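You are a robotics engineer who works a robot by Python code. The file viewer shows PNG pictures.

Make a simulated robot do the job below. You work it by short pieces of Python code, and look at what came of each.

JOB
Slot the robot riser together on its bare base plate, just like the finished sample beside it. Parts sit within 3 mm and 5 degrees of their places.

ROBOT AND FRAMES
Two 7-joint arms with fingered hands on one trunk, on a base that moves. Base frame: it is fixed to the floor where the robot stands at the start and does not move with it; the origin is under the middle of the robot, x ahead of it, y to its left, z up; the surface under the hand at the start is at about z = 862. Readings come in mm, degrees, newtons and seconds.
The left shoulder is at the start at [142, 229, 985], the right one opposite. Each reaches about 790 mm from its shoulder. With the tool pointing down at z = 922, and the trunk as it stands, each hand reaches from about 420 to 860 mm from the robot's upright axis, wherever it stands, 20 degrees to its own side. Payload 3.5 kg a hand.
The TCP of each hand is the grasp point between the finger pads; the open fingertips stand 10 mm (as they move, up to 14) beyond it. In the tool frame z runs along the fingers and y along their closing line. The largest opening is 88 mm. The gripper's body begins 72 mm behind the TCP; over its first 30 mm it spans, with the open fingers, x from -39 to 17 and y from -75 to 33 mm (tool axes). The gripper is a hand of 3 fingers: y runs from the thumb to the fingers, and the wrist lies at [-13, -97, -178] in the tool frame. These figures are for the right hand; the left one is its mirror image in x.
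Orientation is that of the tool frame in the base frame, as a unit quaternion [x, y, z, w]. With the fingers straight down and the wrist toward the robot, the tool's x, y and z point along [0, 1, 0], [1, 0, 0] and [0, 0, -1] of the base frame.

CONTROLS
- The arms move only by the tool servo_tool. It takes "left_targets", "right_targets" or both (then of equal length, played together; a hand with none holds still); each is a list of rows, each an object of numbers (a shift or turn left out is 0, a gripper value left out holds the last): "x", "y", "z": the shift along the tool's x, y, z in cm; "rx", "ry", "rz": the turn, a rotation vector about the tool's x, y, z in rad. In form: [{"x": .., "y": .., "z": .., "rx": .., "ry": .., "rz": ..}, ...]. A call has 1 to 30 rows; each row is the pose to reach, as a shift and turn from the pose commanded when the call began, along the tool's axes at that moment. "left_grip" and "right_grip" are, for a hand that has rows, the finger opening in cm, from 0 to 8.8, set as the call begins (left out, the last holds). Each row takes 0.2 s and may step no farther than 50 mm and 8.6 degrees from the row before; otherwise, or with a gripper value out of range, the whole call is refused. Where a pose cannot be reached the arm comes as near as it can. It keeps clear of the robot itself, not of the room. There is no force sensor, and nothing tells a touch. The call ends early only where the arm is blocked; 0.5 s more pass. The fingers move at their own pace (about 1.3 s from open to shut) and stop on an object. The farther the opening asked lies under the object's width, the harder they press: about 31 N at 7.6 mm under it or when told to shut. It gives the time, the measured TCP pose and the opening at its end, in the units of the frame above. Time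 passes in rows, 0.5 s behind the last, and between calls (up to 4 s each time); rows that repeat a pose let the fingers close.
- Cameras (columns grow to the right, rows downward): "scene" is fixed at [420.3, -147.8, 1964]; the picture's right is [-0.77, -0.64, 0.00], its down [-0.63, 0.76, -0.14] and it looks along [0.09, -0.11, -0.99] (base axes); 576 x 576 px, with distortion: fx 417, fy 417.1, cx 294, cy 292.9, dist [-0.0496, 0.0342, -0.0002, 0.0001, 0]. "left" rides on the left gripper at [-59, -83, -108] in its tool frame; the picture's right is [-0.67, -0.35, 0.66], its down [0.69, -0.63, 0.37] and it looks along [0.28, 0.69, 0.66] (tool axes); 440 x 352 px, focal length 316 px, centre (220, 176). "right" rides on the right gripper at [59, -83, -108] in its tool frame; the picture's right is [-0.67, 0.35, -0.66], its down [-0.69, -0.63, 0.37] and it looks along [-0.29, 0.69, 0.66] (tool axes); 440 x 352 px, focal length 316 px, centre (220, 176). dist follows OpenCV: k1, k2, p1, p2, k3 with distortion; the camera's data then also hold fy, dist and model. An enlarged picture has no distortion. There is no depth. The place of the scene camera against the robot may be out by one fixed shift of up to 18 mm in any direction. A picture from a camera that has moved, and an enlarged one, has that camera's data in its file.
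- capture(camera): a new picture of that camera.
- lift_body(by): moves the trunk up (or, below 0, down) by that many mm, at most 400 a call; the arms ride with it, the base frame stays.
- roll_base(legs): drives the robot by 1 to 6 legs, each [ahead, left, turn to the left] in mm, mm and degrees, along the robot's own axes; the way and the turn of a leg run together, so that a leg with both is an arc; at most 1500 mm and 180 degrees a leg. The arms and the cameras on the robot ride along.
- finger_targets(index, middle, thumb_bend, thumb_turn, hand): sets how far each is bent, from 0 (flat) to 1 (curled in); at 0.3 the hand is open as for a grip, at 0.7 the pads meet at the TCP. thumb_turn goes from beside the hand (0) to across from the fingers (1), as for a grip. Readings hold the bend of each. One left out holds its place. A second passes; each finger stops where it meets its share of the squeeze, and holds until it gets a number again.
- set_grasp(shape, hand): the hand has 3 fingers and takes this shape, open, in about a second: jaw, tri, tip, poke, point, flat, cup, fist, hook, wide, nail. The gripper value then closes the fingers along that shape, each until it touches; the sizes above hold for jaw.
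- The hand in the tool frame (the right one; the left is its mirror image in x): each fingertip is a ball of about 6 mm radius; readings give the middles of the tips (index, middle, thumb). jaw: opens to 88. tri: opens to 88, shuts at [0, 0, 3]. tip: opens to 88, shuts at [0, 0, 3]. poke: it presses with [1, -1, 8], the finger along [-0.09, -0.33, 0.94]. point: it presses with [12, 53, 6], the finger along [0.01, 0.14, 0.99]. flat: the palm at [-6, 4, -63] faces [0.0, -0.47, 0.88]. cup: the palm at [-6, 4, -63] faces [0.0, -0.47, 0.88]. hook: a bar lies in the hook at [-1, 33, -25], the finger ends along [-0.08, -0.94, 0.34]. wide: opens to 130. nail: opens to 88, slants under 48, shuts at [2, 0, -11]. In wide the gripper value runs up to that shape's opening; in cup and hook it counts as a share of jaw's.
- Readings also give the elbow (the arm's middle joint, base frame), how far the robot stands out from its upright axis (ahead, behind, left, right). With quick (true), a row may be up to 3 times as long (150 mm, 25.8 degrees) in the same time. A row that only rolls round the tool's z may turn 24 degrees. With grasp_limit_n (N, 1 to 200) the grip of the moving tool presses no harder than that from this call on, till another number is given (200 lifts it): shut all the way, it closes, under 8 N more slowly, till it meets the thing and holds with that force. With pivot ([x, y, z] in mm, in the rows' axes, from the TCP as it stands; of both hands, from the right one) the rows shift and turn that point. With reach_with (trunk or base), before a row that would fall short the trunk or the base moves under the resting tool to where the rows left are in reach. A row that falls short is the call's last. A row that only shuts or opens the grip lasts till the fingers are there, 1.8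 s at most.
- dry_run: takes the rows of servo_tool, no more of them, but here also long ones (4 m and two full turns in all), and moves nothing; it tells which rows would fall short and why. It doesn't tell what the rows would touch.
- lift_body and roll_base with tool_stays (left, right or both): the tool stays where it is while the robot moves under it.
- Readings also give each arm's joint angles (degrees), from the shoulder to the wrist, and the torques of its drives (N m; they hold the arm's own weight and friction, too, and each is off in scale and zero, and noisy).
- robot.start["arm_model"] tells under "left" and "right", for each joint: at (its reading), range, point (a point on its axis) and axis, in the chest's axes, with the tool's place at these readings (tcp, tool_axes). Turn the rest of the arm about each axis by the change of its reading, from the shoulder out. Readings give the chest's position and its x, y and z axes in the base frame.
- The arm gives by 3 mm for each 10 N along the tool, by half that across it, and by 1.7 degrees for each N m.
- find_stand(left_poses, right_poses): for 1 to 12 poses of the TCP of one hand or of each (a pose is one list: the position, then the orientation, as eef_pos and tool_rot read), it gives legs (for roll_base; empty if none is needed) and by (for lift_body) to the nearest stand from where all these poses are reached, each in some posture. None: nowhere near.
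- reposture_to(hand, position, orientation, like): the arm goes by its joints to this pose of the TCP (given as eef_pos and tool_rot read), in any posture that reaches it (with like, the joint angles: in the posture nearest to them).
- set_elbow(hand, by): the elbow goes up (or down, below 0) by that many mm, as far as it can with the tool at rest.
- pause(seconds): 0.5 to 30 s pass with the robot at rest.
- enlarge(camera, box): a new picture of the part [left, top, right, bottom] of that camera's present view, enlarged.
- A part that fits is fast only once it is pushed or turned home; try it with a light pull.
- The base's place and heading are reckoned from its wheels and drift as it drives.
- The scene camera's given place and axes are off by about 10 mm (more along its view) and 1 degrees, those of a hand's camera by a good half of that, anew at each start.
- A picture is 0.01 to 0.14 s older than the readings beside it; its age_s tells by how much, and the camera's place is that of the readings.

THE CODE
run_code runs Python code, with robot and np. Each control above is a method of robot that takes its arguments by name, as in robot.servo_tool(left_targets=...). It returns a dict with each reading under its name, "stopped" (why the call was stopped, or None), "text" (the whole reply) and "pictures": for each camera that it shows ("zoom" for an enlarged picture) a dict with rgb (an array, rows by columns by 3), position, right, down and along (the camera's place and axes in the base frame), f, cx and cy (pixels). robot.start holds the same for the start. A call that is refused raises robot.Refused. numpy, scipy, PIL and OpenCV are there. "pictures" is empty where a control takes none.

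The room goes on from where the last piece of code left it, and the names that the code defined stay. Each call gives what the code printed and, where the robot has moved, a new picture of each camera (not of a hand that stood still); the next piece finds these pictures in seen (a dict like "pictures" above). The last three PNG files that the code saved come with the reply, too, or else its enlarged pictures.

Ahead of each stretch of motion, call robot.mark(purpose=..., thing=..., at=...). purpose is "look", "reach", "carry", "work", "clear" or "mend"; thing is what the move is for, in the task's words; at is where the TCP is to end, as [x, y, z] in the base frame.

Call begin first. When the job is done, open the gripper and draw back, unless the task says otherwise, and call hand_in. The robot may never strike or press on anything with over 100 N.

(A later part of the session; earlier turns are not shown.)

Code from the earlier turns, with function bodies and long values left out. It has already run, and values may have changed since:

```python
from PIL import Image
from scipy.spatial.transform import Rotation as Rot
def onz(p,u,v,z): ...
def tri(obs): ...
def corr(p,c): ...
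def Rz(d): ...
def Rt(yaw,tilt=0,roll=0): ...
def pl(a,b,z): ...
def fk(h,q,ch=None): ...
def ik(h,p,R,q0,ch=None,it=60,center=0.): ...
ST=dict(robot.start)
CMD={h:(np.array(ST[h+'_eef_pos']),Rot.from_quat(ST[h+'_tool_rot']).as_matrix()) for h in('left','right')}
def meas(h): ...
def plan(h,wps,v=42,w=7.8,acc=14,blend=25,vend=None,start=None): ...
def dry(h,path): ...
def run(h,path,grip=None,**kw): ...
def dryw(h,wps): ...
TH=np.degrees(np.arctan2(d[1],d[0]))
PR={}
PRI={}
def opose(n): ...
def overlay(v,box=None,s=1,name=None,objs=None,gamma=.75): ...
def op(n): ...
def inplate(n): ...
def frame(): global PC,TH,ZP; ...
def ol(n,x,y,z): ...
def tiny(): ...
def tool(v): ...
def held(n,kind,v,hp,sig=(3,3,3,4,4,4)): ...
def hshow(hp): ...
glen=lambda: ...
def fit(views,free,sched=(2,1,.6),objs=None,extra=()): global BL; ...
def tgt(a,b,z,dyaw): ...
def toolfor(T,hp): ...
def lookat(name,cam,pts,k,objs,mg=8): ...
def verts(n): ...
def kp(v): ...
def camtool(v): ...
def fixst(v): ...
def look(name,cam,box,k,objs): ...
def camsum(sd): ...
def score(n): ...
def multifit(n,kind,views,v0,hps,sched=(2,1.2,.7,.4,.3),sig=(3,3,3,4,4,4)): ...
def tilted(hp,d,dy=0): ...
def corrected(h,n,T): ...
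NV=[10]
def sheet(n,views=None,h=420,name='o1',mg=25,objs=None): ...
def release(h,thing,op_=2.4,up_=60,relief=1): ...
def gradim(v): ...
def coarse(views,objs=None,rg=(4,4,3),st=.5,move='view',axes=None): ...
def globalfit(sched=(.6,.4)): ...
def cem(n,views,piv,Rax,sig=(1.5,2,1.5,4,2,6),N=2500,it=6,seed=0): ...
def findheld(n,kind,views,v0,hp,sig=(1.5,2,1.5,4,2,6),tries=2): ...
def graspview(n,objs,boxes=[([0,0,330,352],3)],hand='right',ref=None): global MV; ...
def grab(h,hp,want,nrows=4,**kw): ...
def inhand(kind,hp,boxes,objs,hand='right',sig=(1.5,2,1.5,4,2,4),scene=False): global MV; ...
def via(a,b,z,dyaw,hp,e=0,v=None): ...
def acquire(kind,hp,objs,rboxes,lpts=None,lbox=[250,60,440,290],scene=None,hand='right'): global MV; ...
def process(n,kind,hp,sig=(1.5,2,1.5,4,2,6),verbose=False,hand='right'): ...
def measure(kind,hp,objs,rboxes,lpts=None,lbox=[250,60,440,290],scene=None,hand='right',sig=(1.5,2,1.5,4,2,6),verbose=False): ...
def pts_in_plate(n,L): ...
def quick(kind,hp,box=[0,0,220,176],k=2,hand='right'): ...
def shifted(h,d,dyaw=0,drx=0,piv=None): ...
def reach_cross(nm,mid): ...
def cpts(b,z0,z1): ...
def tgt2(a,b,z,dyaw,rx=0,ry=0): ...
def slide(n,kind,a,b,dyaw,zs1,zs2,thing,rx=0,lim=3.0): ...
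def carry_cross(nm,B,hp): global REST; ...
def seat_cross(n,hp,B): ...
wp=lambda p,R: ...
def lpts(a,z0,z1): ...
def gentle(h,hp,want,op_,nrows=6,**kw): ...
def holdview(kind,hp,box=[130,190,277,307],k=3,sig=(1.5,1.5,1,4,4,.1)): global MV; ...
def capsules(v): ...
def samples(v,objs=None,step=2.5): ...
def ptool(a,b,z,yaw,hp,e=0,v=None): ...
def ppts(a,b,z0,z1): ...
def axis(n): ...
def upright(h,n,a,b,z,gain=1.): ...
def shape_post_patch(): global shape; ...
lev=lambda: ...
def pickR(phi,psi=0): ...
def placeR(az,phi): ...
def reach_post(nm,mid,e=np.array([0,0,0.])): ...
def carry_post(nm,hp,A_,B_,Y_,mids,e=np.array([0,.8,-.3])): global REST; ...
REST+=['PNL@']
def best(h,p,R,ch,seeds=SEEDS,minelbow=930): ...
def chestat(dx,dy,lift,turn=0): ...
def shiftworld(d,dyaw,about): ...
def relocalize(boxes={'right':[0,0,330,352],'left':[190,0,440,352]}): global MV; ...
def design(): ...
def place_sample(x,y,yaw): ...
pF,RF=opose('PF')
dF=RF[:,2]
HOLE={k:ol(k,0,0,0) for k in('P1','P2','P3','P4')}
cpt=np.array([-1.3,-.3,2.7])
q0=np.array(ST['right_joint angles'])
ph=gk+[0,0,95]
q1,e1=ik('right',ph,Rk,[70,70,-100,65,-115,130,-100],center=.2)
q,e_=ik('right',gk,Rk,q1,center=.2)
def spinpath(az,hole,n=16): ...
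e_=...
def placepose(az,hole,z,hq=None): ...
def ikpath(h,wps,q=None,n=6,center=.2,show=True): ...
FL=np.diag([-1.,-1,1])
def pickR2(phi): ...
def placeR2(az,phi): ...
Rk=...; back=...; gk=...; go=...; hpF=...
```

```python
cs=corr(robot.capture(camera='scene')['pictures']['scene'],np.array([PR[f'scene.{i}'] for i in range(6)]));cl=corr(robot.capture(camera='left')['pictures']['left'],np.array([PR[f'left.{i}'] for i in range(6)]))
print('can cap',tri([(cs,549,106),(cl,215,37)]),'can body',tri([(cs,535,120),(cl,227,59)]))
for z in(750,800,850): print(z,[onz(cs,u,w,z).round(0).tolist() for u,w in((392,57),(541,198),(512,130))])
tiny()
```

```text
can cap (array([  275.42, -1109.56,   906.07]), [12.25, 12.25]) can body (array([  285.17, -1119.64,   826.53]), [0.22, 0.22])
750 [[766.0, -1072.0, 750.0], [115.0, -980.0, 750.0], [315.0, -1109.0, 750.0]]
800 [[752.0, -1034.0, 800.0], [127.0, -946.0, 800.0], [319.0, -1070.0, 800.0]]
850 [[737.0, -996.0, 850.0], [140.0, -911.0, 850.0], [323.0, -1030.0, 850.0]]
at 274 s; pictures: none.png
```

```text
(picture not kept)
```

```python
phi=40;Rk=pickR2(phi);gk=pF+dF*31+[0,0,.3]-Rk@cpt
robot.mark(purpose='mend',thing='fallen post',at=gk.tolist())
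path=plan('right',[([350,-500,965],Rt(62,0,8)),(gk+[0,10,62],Rk),(gk+[0,0,28],Rk,16)],blend=25)
if dry('right',path):
    run('right',path,grip=3.6);print(ST['right_elbow'],ST['right_fingertips'])
    NV[0]+=1;o=REST+['PF'];v=look(f'r{NV[0]}','right',[0,0,440,352],2,o);MV=[v];print(coarse(MV,None,(5,5,3)));fit(MV,kp(v),(1.5,1,.6,.4));print(np.array([PR[k] for k in kp(v)]),score('PF'))
    pt,Rt_=tool(v);print('tool-cmd',pt-CMD['right'][0]);overlay(v,None,.8,'o1')
```

```text
dry 16 every row is in reach
right t 278.0 pos [ 345.7 -733.8  891. ] err [-0.73 -1.47 -1.54] [-0.15  0.06  0.3 ] open 34.6 q [22.7, 65.6, -11.5, 54.5, 159.4, -121.7, -11.3]
[112.7, -760.4, 1074.6] [[5.4, 24.9, 2.7], [-9.4, 23.8, 3.3], [0.0, -24.3, 3.3]]
[-0.5 -1.  -2. ]
[ 0.19 -1.62 -1.52 -0.05  0.1   0.08] 0.22298754511031457
tool-cmd [ 1.27 -1.44 -1.85]
at 278 s; pictures: scene, right, o1.png
```

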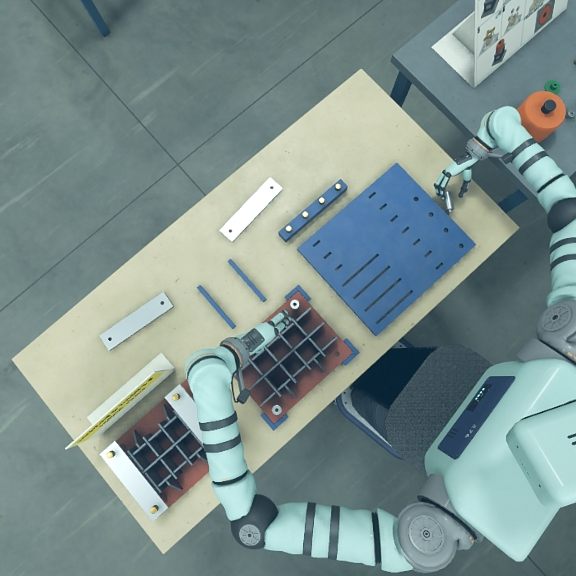

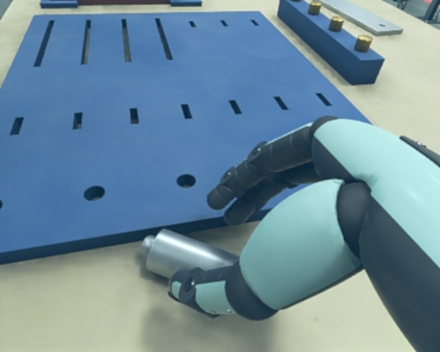

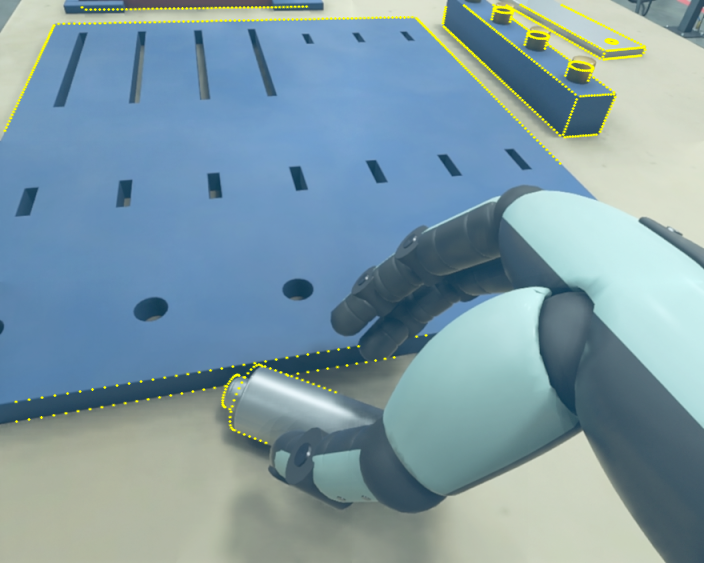

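```python
import inspect
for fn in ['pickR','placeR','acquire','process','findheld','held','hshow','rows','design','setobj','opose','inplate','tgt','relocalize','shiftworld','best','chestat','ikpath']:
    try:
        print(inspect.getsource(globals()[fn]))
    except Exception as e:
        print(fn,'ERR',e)
print(phi,gk,Rk,pF,dF,RF,hpF,cpt)
print(ST['right_joint angles'],ST['right_elbow'] if 'right_elbow' in ST else [k for k in ST])
v=look('chk','right',[0,0,440,352],2,REST+['PF'])
Image.fromarray(v['rgb']).save('a.png')
```

```text
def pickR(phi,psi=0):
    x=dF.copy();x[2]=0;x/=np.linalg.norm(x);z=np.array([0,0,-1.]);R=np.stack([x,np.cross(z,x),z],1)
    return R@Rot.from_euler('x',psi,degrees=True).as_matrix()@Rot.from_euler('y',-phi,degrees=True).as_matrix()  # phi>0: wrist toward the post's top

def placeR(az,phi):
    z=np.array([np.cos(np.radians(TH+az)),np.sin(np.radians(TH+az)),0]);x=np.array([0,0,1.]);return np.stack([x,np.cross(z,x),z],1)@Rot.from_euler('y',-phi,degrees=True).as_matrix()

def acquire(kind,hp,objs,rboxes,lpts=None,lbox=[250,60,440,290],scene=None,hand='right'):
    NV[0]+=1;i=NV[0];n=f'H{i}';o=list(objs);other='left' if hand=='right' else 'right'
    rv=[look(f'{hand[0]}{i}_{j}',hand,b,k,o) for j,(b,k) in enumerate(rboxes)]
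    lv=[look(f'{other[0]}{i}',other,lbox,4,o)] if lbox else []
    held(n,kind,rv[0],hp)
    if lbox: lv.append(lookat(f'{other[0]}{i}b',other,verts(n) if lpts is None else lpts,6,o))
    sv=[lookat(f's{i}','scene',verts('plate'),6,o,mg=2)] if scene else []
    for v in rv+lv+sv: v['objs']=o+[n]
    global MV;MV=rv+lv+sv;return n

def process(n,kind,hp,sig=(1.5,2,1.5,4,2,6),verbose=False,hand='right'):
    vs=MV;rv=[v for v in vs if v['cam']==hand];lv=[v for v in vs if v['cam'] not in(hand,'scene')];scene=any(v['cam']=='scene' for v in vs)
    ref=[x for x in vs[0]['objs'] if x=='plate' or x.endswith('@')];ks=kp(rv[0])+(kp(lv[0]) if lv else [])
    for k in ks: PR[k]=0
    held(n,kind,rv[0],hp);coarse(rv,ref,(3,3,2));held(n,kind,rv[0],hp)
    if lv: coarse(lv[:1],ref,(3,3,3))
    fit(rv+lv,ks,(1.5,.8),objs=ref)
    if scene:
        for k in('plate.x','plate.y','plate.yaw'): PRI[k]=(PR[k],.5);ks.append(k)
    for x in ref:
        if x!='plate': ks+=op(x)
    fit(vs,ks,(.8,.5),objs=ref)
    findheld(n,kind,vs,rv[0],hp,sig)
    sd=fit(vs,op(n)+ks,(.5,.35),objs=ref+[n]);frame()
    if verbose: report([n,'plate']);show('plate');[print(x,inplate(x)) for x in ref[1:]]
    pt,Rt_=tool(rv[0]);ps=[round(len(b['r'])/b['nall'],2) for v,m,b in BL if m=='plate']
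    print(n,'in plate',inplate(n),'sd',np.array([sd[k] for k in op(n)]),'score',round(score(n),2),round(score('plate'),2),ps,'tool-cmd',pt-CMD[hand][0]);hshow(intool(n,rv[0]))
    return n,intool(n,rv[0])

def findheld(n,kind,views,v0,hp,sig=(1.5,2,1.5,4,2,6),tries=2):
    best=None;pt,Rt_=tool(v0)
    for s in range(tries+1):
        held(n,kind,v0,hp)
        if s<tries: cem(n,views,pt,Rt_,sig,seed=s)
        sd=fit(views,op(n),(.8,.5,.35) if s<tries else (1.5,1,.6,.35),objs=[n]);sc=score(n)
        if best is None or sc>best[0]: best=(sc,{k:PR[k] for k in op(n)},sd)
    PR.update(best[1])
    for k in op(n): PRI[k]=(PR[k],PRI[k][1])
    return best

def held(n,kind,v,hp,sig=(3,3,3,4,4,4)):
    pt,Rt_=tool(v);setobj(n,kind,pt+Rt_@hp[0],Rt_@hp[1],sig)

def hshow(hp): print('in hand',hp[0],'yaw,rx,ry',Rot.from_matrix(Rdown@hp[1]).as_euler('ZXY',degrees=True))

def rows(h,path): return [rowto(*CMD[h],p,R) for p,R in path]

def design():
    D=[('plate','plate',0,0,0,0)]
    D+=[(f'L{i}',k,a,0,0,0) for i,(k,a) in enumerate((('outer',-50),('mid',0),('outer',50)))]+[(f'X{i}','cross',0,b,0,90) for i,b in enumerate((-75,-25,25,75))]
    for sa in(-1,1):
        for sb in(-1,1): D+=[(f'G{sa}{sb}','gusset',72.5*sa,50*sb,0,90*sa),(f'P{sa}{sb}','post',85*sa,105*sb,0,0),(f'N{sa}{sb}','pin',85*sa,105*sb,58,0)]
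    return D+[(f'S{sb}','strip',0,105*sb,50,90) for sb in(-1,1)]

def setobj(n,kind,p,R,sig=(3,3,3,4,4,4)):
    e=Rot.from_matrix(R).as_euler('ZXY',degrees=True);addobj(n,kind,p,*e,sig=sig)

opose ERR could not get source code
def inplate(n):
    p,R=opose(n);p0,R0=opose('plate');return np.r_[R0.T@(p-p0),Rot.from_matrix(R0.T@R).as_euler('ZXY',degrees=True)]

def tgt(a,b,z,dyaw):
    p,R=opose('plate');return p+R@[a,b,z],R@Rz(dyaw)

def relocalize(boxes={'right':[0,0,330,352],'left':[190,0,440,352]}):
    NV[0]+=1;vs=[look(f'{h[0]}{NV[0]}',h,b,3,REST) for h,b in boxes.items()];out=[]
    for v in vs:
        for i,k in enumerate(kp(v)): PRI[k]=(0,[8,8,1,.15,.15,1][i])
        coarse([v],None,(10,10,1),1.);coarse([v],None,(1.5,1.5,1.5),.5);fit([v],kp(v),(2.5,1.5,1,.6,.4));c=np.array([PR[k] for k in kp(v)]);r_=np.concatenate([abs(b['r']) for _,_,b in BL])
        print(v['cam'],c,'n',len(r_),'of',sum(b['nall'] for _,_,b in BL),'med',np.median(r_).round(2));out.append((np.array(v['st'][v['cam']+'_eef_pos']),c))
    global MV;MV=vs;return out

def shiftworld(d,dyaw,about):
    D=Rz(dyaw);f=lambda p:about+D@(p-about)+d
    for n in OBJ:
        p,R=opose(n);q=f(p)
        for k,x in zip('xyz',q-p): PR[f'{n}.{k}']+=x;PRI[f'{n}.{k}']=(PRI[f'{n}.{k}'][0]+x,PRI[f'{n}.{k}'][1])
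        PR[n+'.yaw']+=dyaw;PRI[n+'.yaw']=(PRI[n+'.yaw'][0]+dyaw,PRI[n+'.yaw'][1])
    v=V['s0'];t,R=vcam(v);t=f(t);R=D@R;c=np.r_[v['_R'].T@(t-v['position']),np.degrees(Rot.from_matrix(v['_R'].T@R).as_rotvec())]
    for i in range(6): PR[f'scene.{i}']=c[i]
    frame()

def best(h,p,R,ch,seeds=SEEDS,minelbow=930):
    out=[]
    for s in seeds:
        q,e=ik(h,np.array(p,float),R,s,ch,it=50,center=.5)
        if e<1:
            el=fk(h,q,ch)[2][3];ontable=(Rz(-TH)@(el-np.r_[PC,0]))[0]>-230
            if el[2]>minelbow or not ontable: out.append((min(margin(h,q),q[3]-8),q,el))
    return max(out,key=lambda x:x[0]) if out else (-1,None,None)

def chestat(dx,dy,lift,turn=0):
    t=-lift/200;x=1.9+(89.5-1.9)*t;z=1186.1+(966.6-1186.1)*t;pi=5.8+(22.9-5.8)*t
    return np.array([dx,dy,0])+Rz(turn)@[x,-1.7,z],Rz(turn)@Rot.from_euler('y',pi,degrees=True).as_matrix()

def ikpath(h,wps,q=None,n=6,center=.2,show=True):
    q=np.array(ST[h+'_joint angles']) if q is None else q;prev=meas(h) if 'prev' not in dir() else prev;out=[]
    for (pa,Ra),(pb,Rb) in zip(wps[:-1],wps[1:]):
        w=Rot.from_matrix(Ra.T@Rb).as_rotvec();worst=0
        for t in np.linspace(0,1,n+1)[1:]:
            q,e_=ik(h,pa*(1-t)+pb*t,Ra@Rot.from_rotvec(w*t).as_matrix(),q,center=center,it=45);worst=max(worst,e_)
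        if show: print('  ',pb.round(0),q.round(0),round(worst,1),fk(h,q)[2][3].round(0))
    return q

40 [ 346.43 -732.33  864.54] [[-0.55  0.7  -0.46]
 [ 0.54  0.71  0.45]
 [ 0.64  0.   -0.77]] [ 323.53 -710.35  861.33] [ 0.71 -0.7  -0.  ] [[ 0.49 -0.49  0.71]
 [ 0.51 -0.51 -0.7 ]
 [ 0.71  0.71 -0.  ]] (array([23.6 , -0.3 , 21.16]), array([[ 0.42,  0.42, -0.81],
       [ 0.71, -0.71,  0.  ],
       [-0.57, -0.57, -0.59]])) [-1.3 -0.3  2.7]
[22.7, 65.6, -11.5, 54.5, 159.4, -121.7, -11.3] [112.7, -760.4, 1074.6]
at 278 s; pictures: a.png
```

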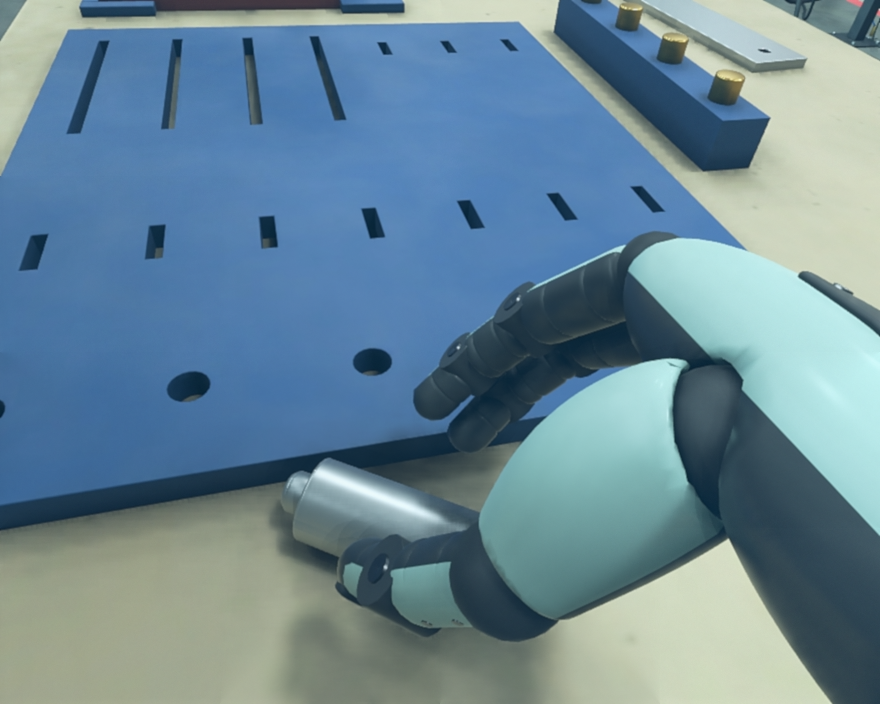

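```python
g=gk-np.array([1.27,-1.44,-1.85])*0.9
robot.mark(purpose='mend',thing='fallen post',at=g.tolist())
run('right',plan('right',[(g,Rk,14)]))
hp=graspview('PF',REST+['PF'],ref=['rack','block'])
print(hpF, Rk.T@(pF-gk))
pt,Rt_=tool(MV[0]);print('axis pt in tool',Rt_.T@(pF+dF*31-pt), pt)
Image.fromarray(overlay(MV[0],[0,0,990,1056],.9)).save('a.png')
```

```text
right t 278.9 pos [ 345.9 -731.   865.3] err [ 0.62  0.03 -0.9 ] [ 0.05 -0.02  0.23] open 34.7 q [23.0, 60.9, -7.8, 50.5, 154.5, -124.0, -12.5]
view corr [ 0.23 -1.03 -1.6  -0.06 -0.03 -0.06] n 123 med 0.06 score 0.0
tool-cmd [-0.45 -1.86 -0.91] [-0.06  0.03  0.28]
in hand [21.2   1.37 22.94] yaw,rx,ry [ 57.17  32.62 -40.28]
(array([23.6 , -0.3 , 21.16]), array([[ 0.42,  0.42, -0.81],
       [ 0.71, -0.71,  0.  ],
       [-0.57, -0.57, -0.59]])) [22.26 -0.3  22.85]
axis pt in tool [-2.55  1.22  3.02] [ 344.84 -732.89  865.29]
at 279 s; pictures: scene, right, a.png
```

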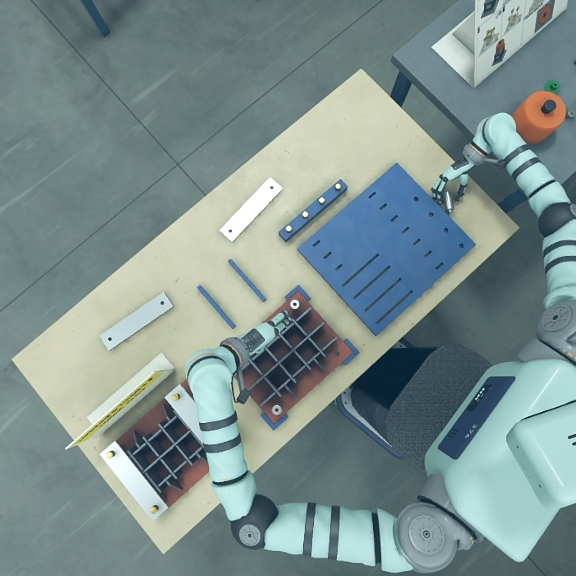

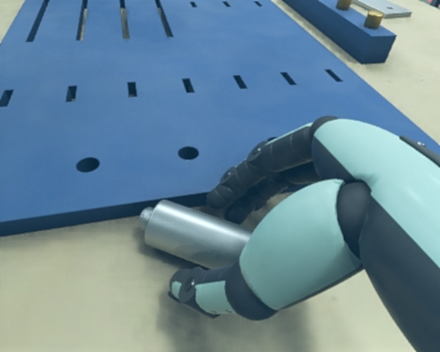

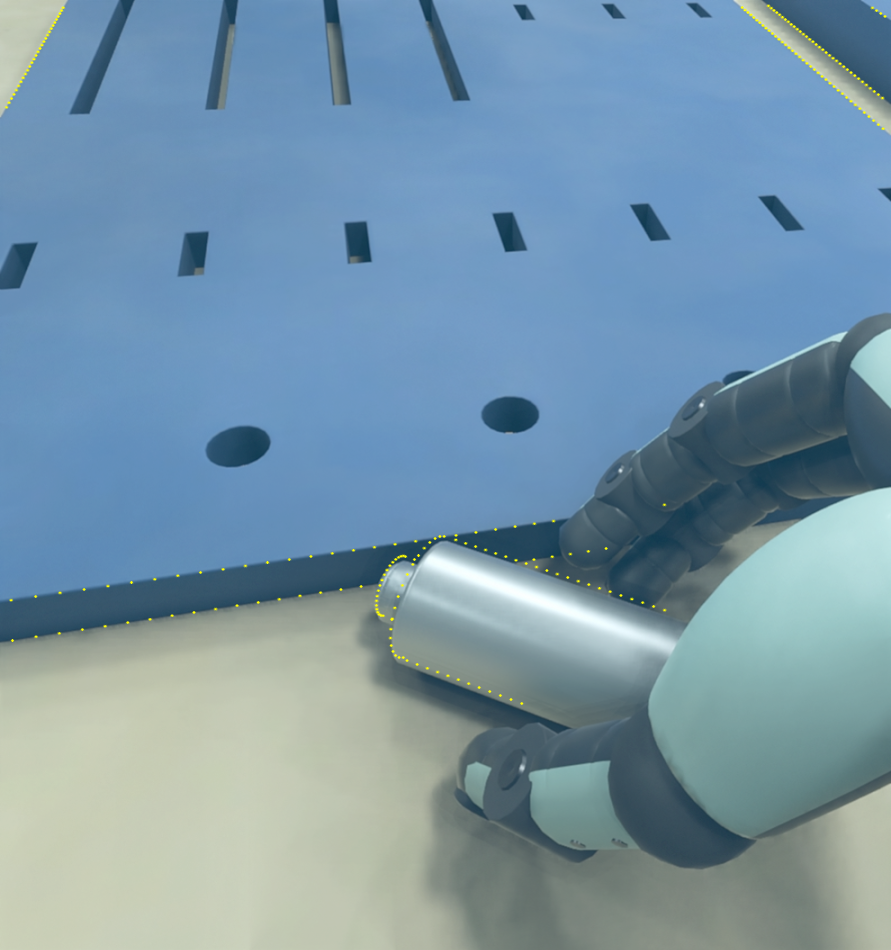

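```python
v=MV[0]
print(opose('PF'),[ (k,PR[k],PRI[k]) for k in op('PF')])
v2=look('pf2','right',[120,180,270,290],6,REST+['PF'])
for a,b in zip(kp(v2),kp(v)): print(a,b,PR[a],PR[b])
Image.fromarray(overlay(v2,[0,0,900,660],1)).save('a.png')
```

```text
(array([ 323.53, -710.35,  861.33]), array([[ 0.49, -0.49,  0.71],
       [ 0.51, -0.51, -0.7 ],
       [ 0.71,  0.71, -0.  ]])) [('PF.x', np.float64(323.5290355329134), (np.float64(323.73656210998615), 3)), ('PF.y', np.float64(-710.3484842489427), (np.float64(-710.7473892650564), 3)), ('PF.z', np.float64(861.3345842967656), (np.float64(861.3369984069982), 0.3)), ('PF.yaw', np.float64(135.6322462949415), (135.53877510208295, 20)), ('PF.rx', np.float64(45.01045885400332), (45.0, 20)), ('PF.ry', np.float64(-90.00487577432732), (-90.0, 20))]
right@278.9.0 right@278.9.0 0.2346704411527898 0.2346704411527898
right@278.9.1 right@278.9.1 -1.0250272619823062 -1.0250272619823062
right@278.9.2 right@278.9.2 -1.6036364875649827 -1.6036364875649827
right@278.9.3 right@278.9.3 -0.06141759747229109 -0.06141759747229109
right@278.9.4 right@278.9.4 -0.02733044033468985 -0.02733044033468985
right@278.9.5 right@278.9.5 -0.0642301966263047 -0.0642301966263047
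at 279 s; pictures: a.png
```

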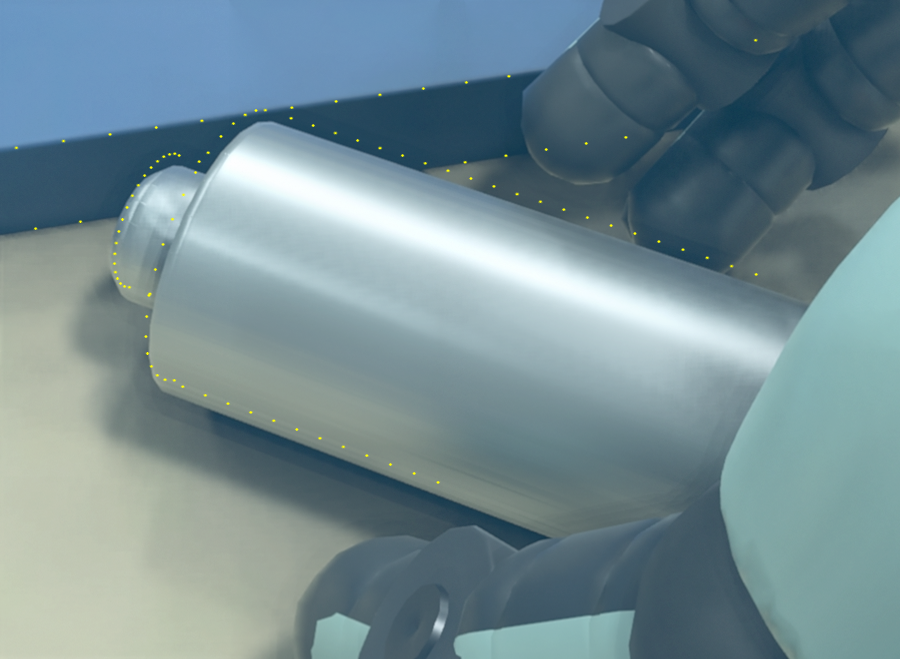

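```python
run('right',[CMD['right']]*6,grip=1.4,grasp_limit_n=8)
print(ST['right_fingertips'],ST['right_bend'])
hpF=(np.array([21.5,-.3,22.9]),Rk.T@RF)
n,hq=holdview('post',hpF,box=[120,180,270,290],k=6,sig=(1.5,1.5,1.5,3,3,3))
Image.fromarray(overlay(MV[0],[0,0,900,660],1)).save('a.png')
```

```text
right t 280.8 pos [ 346.4 -730.6  864.8] err [ 1.12  0.43 -1.4 ] [-0.03 -0.11  0.11] open 19.7 q [23.2, 60.8, -7.9, 50.3, 154.4, -124.0, -12.6]
[[4.9, 13.1, 2.5], [-8.7, 14.3, 2.0], [0.4, -17.8, 1.8]] [0.64, 0.63, 0.6, 1.0]
score 0.45 [0.15 0.61 0.77 1.54 3.87 1.25]
in hand [19.87  0.73 25.9 ] yaw,rx,ry [ 57.86  35.05 -40.97]
at 281 s; pictures: scene, right, a.png
```

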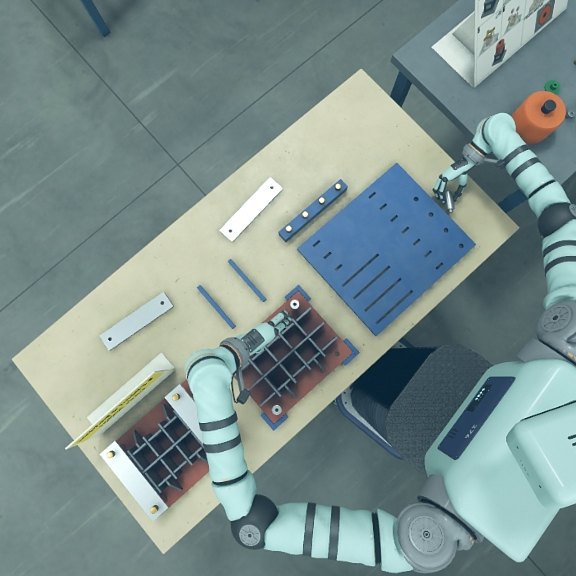

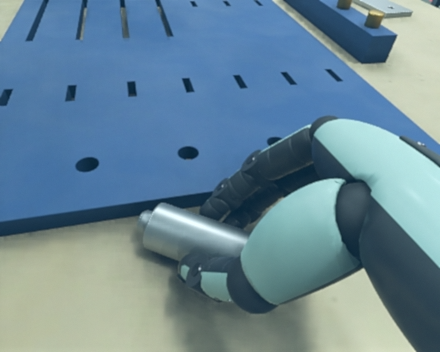

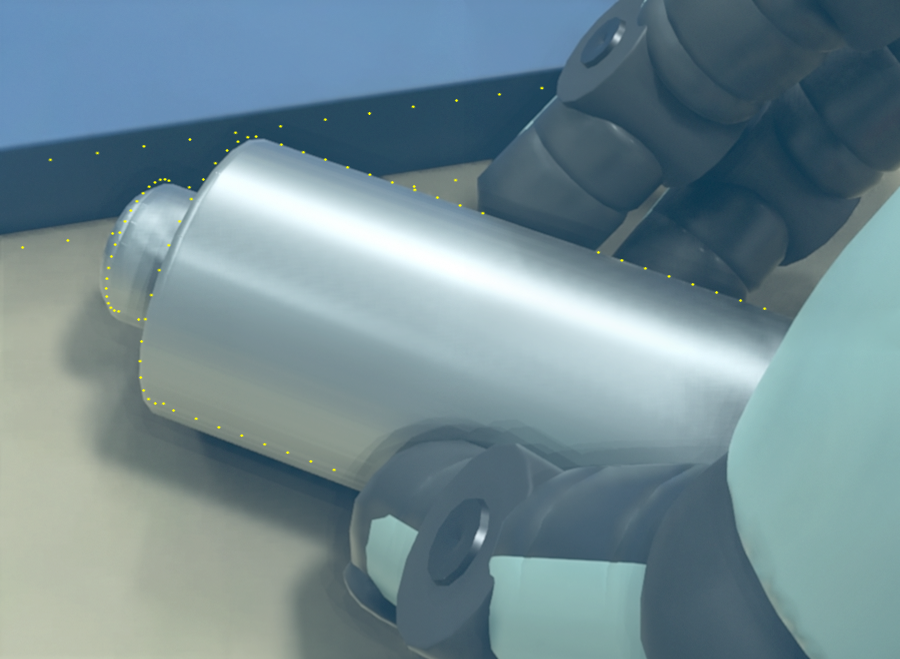

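```python
p0=CMD['right'][0]
robot.mark(purpose='mend',thing='fallen post',at=(p0+[0,0,16]).tolist())
run('right',plan('right',[(p0+[0,0,16],Rk,8)]))
print(ST['right_fingertips'],ST['right_bend'])
n,hq=holdview('post',(np.array([21.0,-1.5,23.5]),Rk.T@RF),box=[120,180,270,290],k=6,sig=(1.5,1.5,1.5,3,3,3))
Image.fromarray(overlay(MV[0],[0,0,900,660],1)).save('a.png')
```

```text
right t 281.9 pos [ 345.1 -731.9  880.1] err [-0.18 -0.87 -2.1 ] [-0.13 -0.07  0.15] open 15.4 q [22.7, 62.7, -7.7, 52.8, 156.3, -124.3, -10.3]
[[5.1, 8.4, 2.2], [-8.4, 10.7, 2.2], [1.4, -9.5, 1.0]] [0.7, 0.66, 0.63, 1.0]
score 0.28 [0.22 0.92 1.33 2.39 3.96 2.06]
in hand [19.85  3.54 24.64] yaw,rx,ry [ 51.48  23.95 -39.29]
at 282 s; pictures: scene, right, a.png
```

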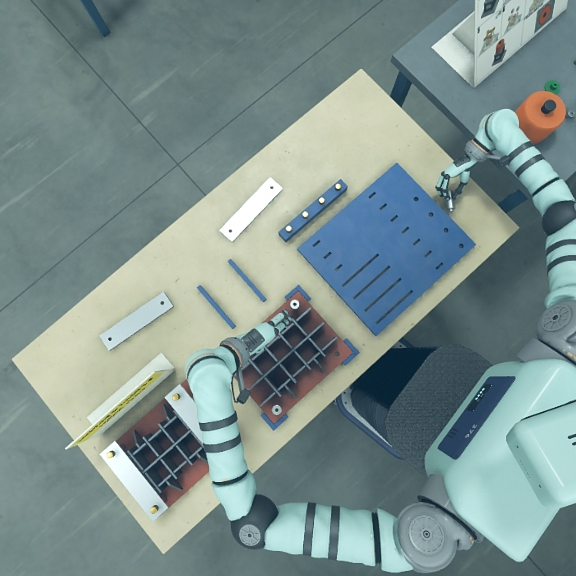

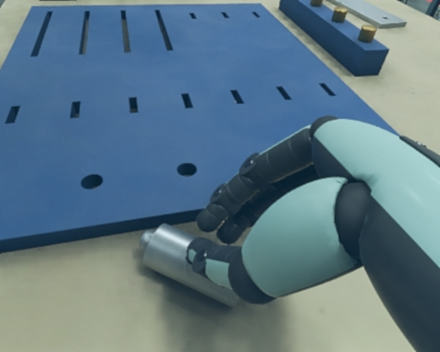

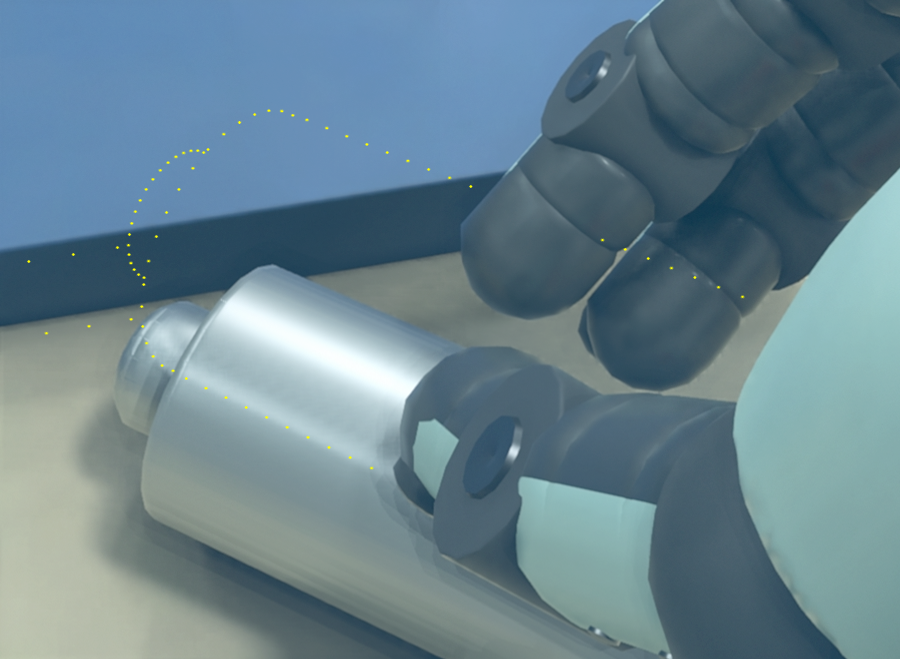

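```python
NV[0]+=1
vs=[look(f'r{NV[0]}_0','right',[0,0,440,352],3,REST+['PF']),look(f'r{NV[0]}_1','right',[120,205,270,325],6,REST+['PF'])]
coarse(vs[:1],['rack','block'],(3,3,2.5));sd=fit(vs,kp(vs[0]),(1,.6,.4),objs=['rack','block'])
print(np.array([PR[k] for k in kp(vs[0])]))
vs.append(lookat(f's{NV[0]}','scene',verts('PF'),6,REST+['PF'],mg=10))
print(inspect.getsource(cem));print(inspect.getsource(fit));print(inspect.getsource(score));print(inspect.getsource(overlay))
Image.fromarray(overlay(vs[1],[0,0,900,720],1)).save('a.png')
Image.fromarray(vs[2]['rgb']).resize((600,600)).save('b.png')
vsF=vs
```

```text
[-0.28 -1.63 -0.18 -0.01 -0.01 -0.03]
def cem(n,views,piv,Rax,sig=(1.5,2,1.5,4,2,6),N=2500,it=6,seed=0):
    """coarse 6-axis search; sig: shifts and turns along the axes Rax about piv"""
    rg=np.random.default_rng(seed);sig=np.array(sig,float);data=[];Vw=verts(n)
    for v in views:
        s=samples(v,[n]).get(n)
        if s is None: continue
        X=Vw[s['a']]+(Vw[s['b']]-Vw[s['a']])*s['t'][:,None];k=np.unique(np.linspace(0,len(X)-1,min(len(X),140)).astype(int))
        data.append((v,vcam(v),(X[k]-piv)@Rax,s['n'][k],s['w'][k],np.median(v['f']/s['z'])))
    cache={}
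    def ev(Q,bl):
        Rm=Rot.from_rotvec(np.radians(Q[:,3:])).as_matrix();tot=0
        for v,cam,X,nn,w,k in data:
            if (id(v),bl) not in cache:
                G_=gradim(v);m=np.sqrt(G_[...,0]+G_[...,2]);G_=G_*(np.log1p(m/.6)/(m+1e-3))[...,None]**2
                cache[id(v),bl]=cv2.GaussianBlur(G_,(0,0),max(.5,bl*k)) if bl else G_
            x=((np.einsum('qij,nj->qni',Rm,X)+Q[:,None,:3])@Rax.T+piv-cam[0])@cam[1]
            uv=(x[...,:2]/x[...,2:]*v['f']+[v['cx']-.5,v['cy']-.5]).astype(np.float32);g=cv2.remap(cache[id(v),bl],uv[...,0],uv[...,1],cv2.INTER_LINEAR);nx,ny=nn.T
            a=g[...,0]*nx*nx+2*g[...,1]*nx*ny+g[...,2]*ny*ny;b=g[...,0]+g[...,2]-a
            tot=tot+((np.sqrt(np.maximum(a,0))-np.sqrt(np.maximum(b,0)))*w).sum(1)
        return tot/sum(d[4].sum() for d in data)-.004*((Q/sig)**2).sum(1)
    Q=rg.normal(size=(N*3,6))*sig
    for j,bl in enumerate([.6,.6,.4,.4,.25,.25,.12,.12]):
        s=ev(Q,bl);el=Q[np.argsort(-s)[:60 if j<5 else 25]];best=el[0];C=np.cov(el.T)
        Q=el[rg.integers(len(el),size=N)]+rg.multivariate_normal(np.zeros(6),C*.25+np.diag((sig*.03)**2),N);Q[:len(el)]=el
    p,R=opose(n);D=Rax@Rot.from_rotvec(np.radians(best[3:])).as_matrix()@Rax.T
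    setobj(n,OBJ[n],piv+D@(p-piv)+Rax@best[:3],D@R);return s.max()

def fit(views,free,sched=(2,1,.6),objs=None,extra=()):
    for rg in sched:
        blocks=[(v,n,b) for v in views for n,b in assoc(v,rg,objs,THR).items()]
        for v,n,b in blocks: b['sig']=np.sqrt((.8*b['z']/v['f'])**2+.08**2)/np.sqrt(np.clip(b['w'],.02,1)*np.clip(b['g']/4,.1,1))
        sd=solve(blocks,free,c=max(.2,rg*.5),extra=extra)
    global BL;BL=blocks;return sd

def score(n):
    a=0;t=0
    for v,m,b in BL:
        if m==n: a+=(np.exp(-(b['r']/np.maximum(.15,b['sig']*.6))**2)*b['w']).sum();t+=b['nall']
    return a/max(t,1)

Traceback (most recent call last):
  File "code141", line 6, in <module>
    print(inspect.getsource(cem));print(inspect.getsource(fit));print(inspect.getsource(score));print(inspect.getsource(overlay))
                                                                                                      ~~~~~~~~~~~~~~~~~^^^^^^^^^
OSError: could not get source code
at 282 s; pictures: 2104_zoom.png, 2105_zoom.png, 2107_zoom.png
```

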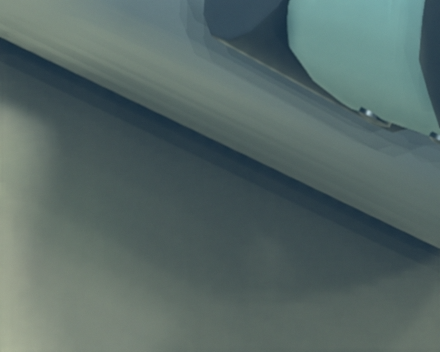

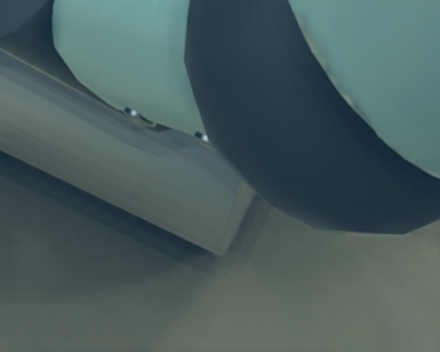

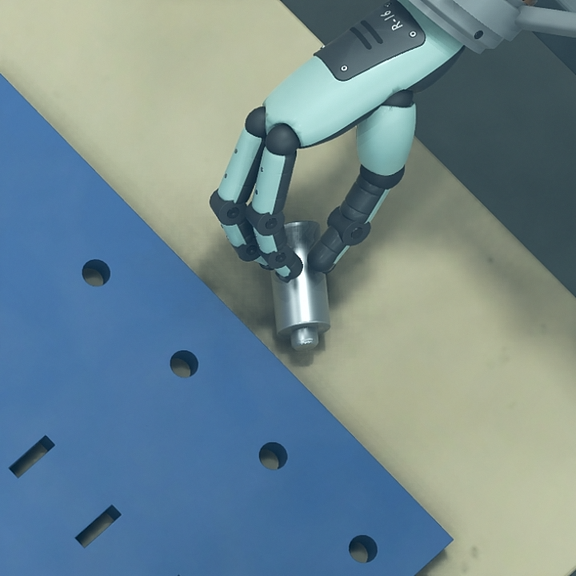

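```python
vsF=vs
cem('PF',vs[:2],pF+dF*15,np.eye(3),(3,3,.1,.1,.1,7))
for k in op('PF'): PRI[k]=(PR[k],PRI[k][1])
PR['PF.z']=861.33;PRI['PF.z']=(861.33,.2)
print(opose('PF'))
sd=fit(vs[:2],op('PF'),(.8,.5,.35),objs=['PF']);print(score('PF'),sd)
pF,RF=opose('PF');dF=RF[:,2];print(pF,dF,np.degrees(np.arctan2(dF[1],dF[0])))
Image.fromarray(overlay(vs[1],[0,0,900,720],1)).save('a.png')
Image.fromarray(overlay(vs[2],[0,0,*vs[2]['rgb'].shape[1::-1]],3)).save('b.png')
print([ (n,np.round(np.array(pts_in_plate(n,None)),0) if False else inplate(n)) for n in ['X1@','X2@','X3@','X4@','GNR@','LN@']])
p0,R0=opose('plate')
for n in ['X1@','X2@','X3@','X4@','GNR@','LN@','rack','block']:
    W=(verts(n)-p0)@R0;print(n,W.min(0),W.max(0))
print('post in plate',(pF-p0)@R0,dF@R0)
print(robot.start['arm_model']['right'])
```

```text
(array([ 322.22, -715.54,  861.33]), array([[ 0.53, -0.53,  0.67],
       [ 0.47, -0.47, -0.75],
       [ 0.71,  0.71, -0.  ]]))
0.4142259933150454 {'PF.x': np.float64(0.07319845279699148), 'PF.y': np.float64(0.12299098187016957), 'PF.z': np.float64(0.17775724450502658), 'PF.yaw': np.float64(0.780567759721261), 'PF.rx': np.float64(2.639543129809716), 'PF.ry': np.float64(0.7575059318806664)}
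[ 322.09 -715.3   861.29] [ 0.67 -0.74 -0.02] -47.92428628143228
[('X1@', array([  0.08, -74.82,  -0.  ,  89.95,  -0.  ,   0.09])), ('X2@', array([  0.01, -25.21,   0.  ,  89.85,  -0.  ,   0.09])), ('X3@', array([-0.08, 24.29, -0.01, 89.92, -0.  ,  0.19])), ('X4@', array([-0.21, 74.83,  0.  , 90.01, -0.  ,  0.17])), ('GNR@', array([-72.71, -50.1 ,   0.01, -89.08,  -0.03,  -0.02])), ('LN@', array([-49.72,  -0.28,   0.01,   0.06,   0.  ,   0.02]))]
X1@ [-65.81 -77.33  -0.01] [ 65.96 -72.24  50.  ]
X2@ [-65.88 -27.82  -0.  ] [ 65.89 -22.52  50.01]
X3@ [-65.96  21.75  -0.02] [65.8  26.99 50.  ]
X4@ [-66.09  72.37  -0.01] [65.67 77.43 50.01]
GNR@ [-98.74 -52.96  -8.05] [-53.66 -47.33  44.96]
LN@ [ -52.31 -130.28   -8.06] [-47.11 129.7   50.02]
rack [-119.96 -595.4    -9.84] [ 200.18 -215.1     1.76]
block [ 234.95 -435.13   -9.89] [ 265.15 -205.08   19.96]
post in plate [  -0.65 -614.95    1.89] [ 0.78 -0.62 -0.02]
{'at': [-66.48, 76.47, 139.52, 116.11, 161.04, -116.78, 59.49], 'range': [[-66.0, 170.0], [-23.0, 147.0], [-147.0, 147.0], [2.0, 144.0], [-164.0, 164.0], [-164.0, 164.0], [-172.0, 172.0]], 'point': [[36.3, -171.4, 0.5], [18.0, -235.2, 12.0], [-24.4, -314.8, 17.3], [-117.4, -501.8, 58.0], [-91.2, -493.3, 149.9], [-15.3, -425.5, 315.5], [32.3, -425.6, 288.1]], 'axis': [[-0.0016, -0.9549, 0.297], [-0.4018, 0.2726, 0.8742], [-0.4692, -0.8811, 0.0591], [-0.859, 0.4709, 0.2009], [0.3904, 0.3487, 0.852], [0.8056, -0.4392, 0.3976], [0.8664, -0.0015, -0.4993]], 'slides': [False, False, False, False, False, False, False], 'tcp': [143.4, -413.2, 189.8], 'tool_axes': [[0.0005, 1.0, -0.0021], [0.9202, 0.0003, 0.3915], [0.3915, -0.0021, -0.9202]]}
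at 282 s; pictures: a.png, b.png
```

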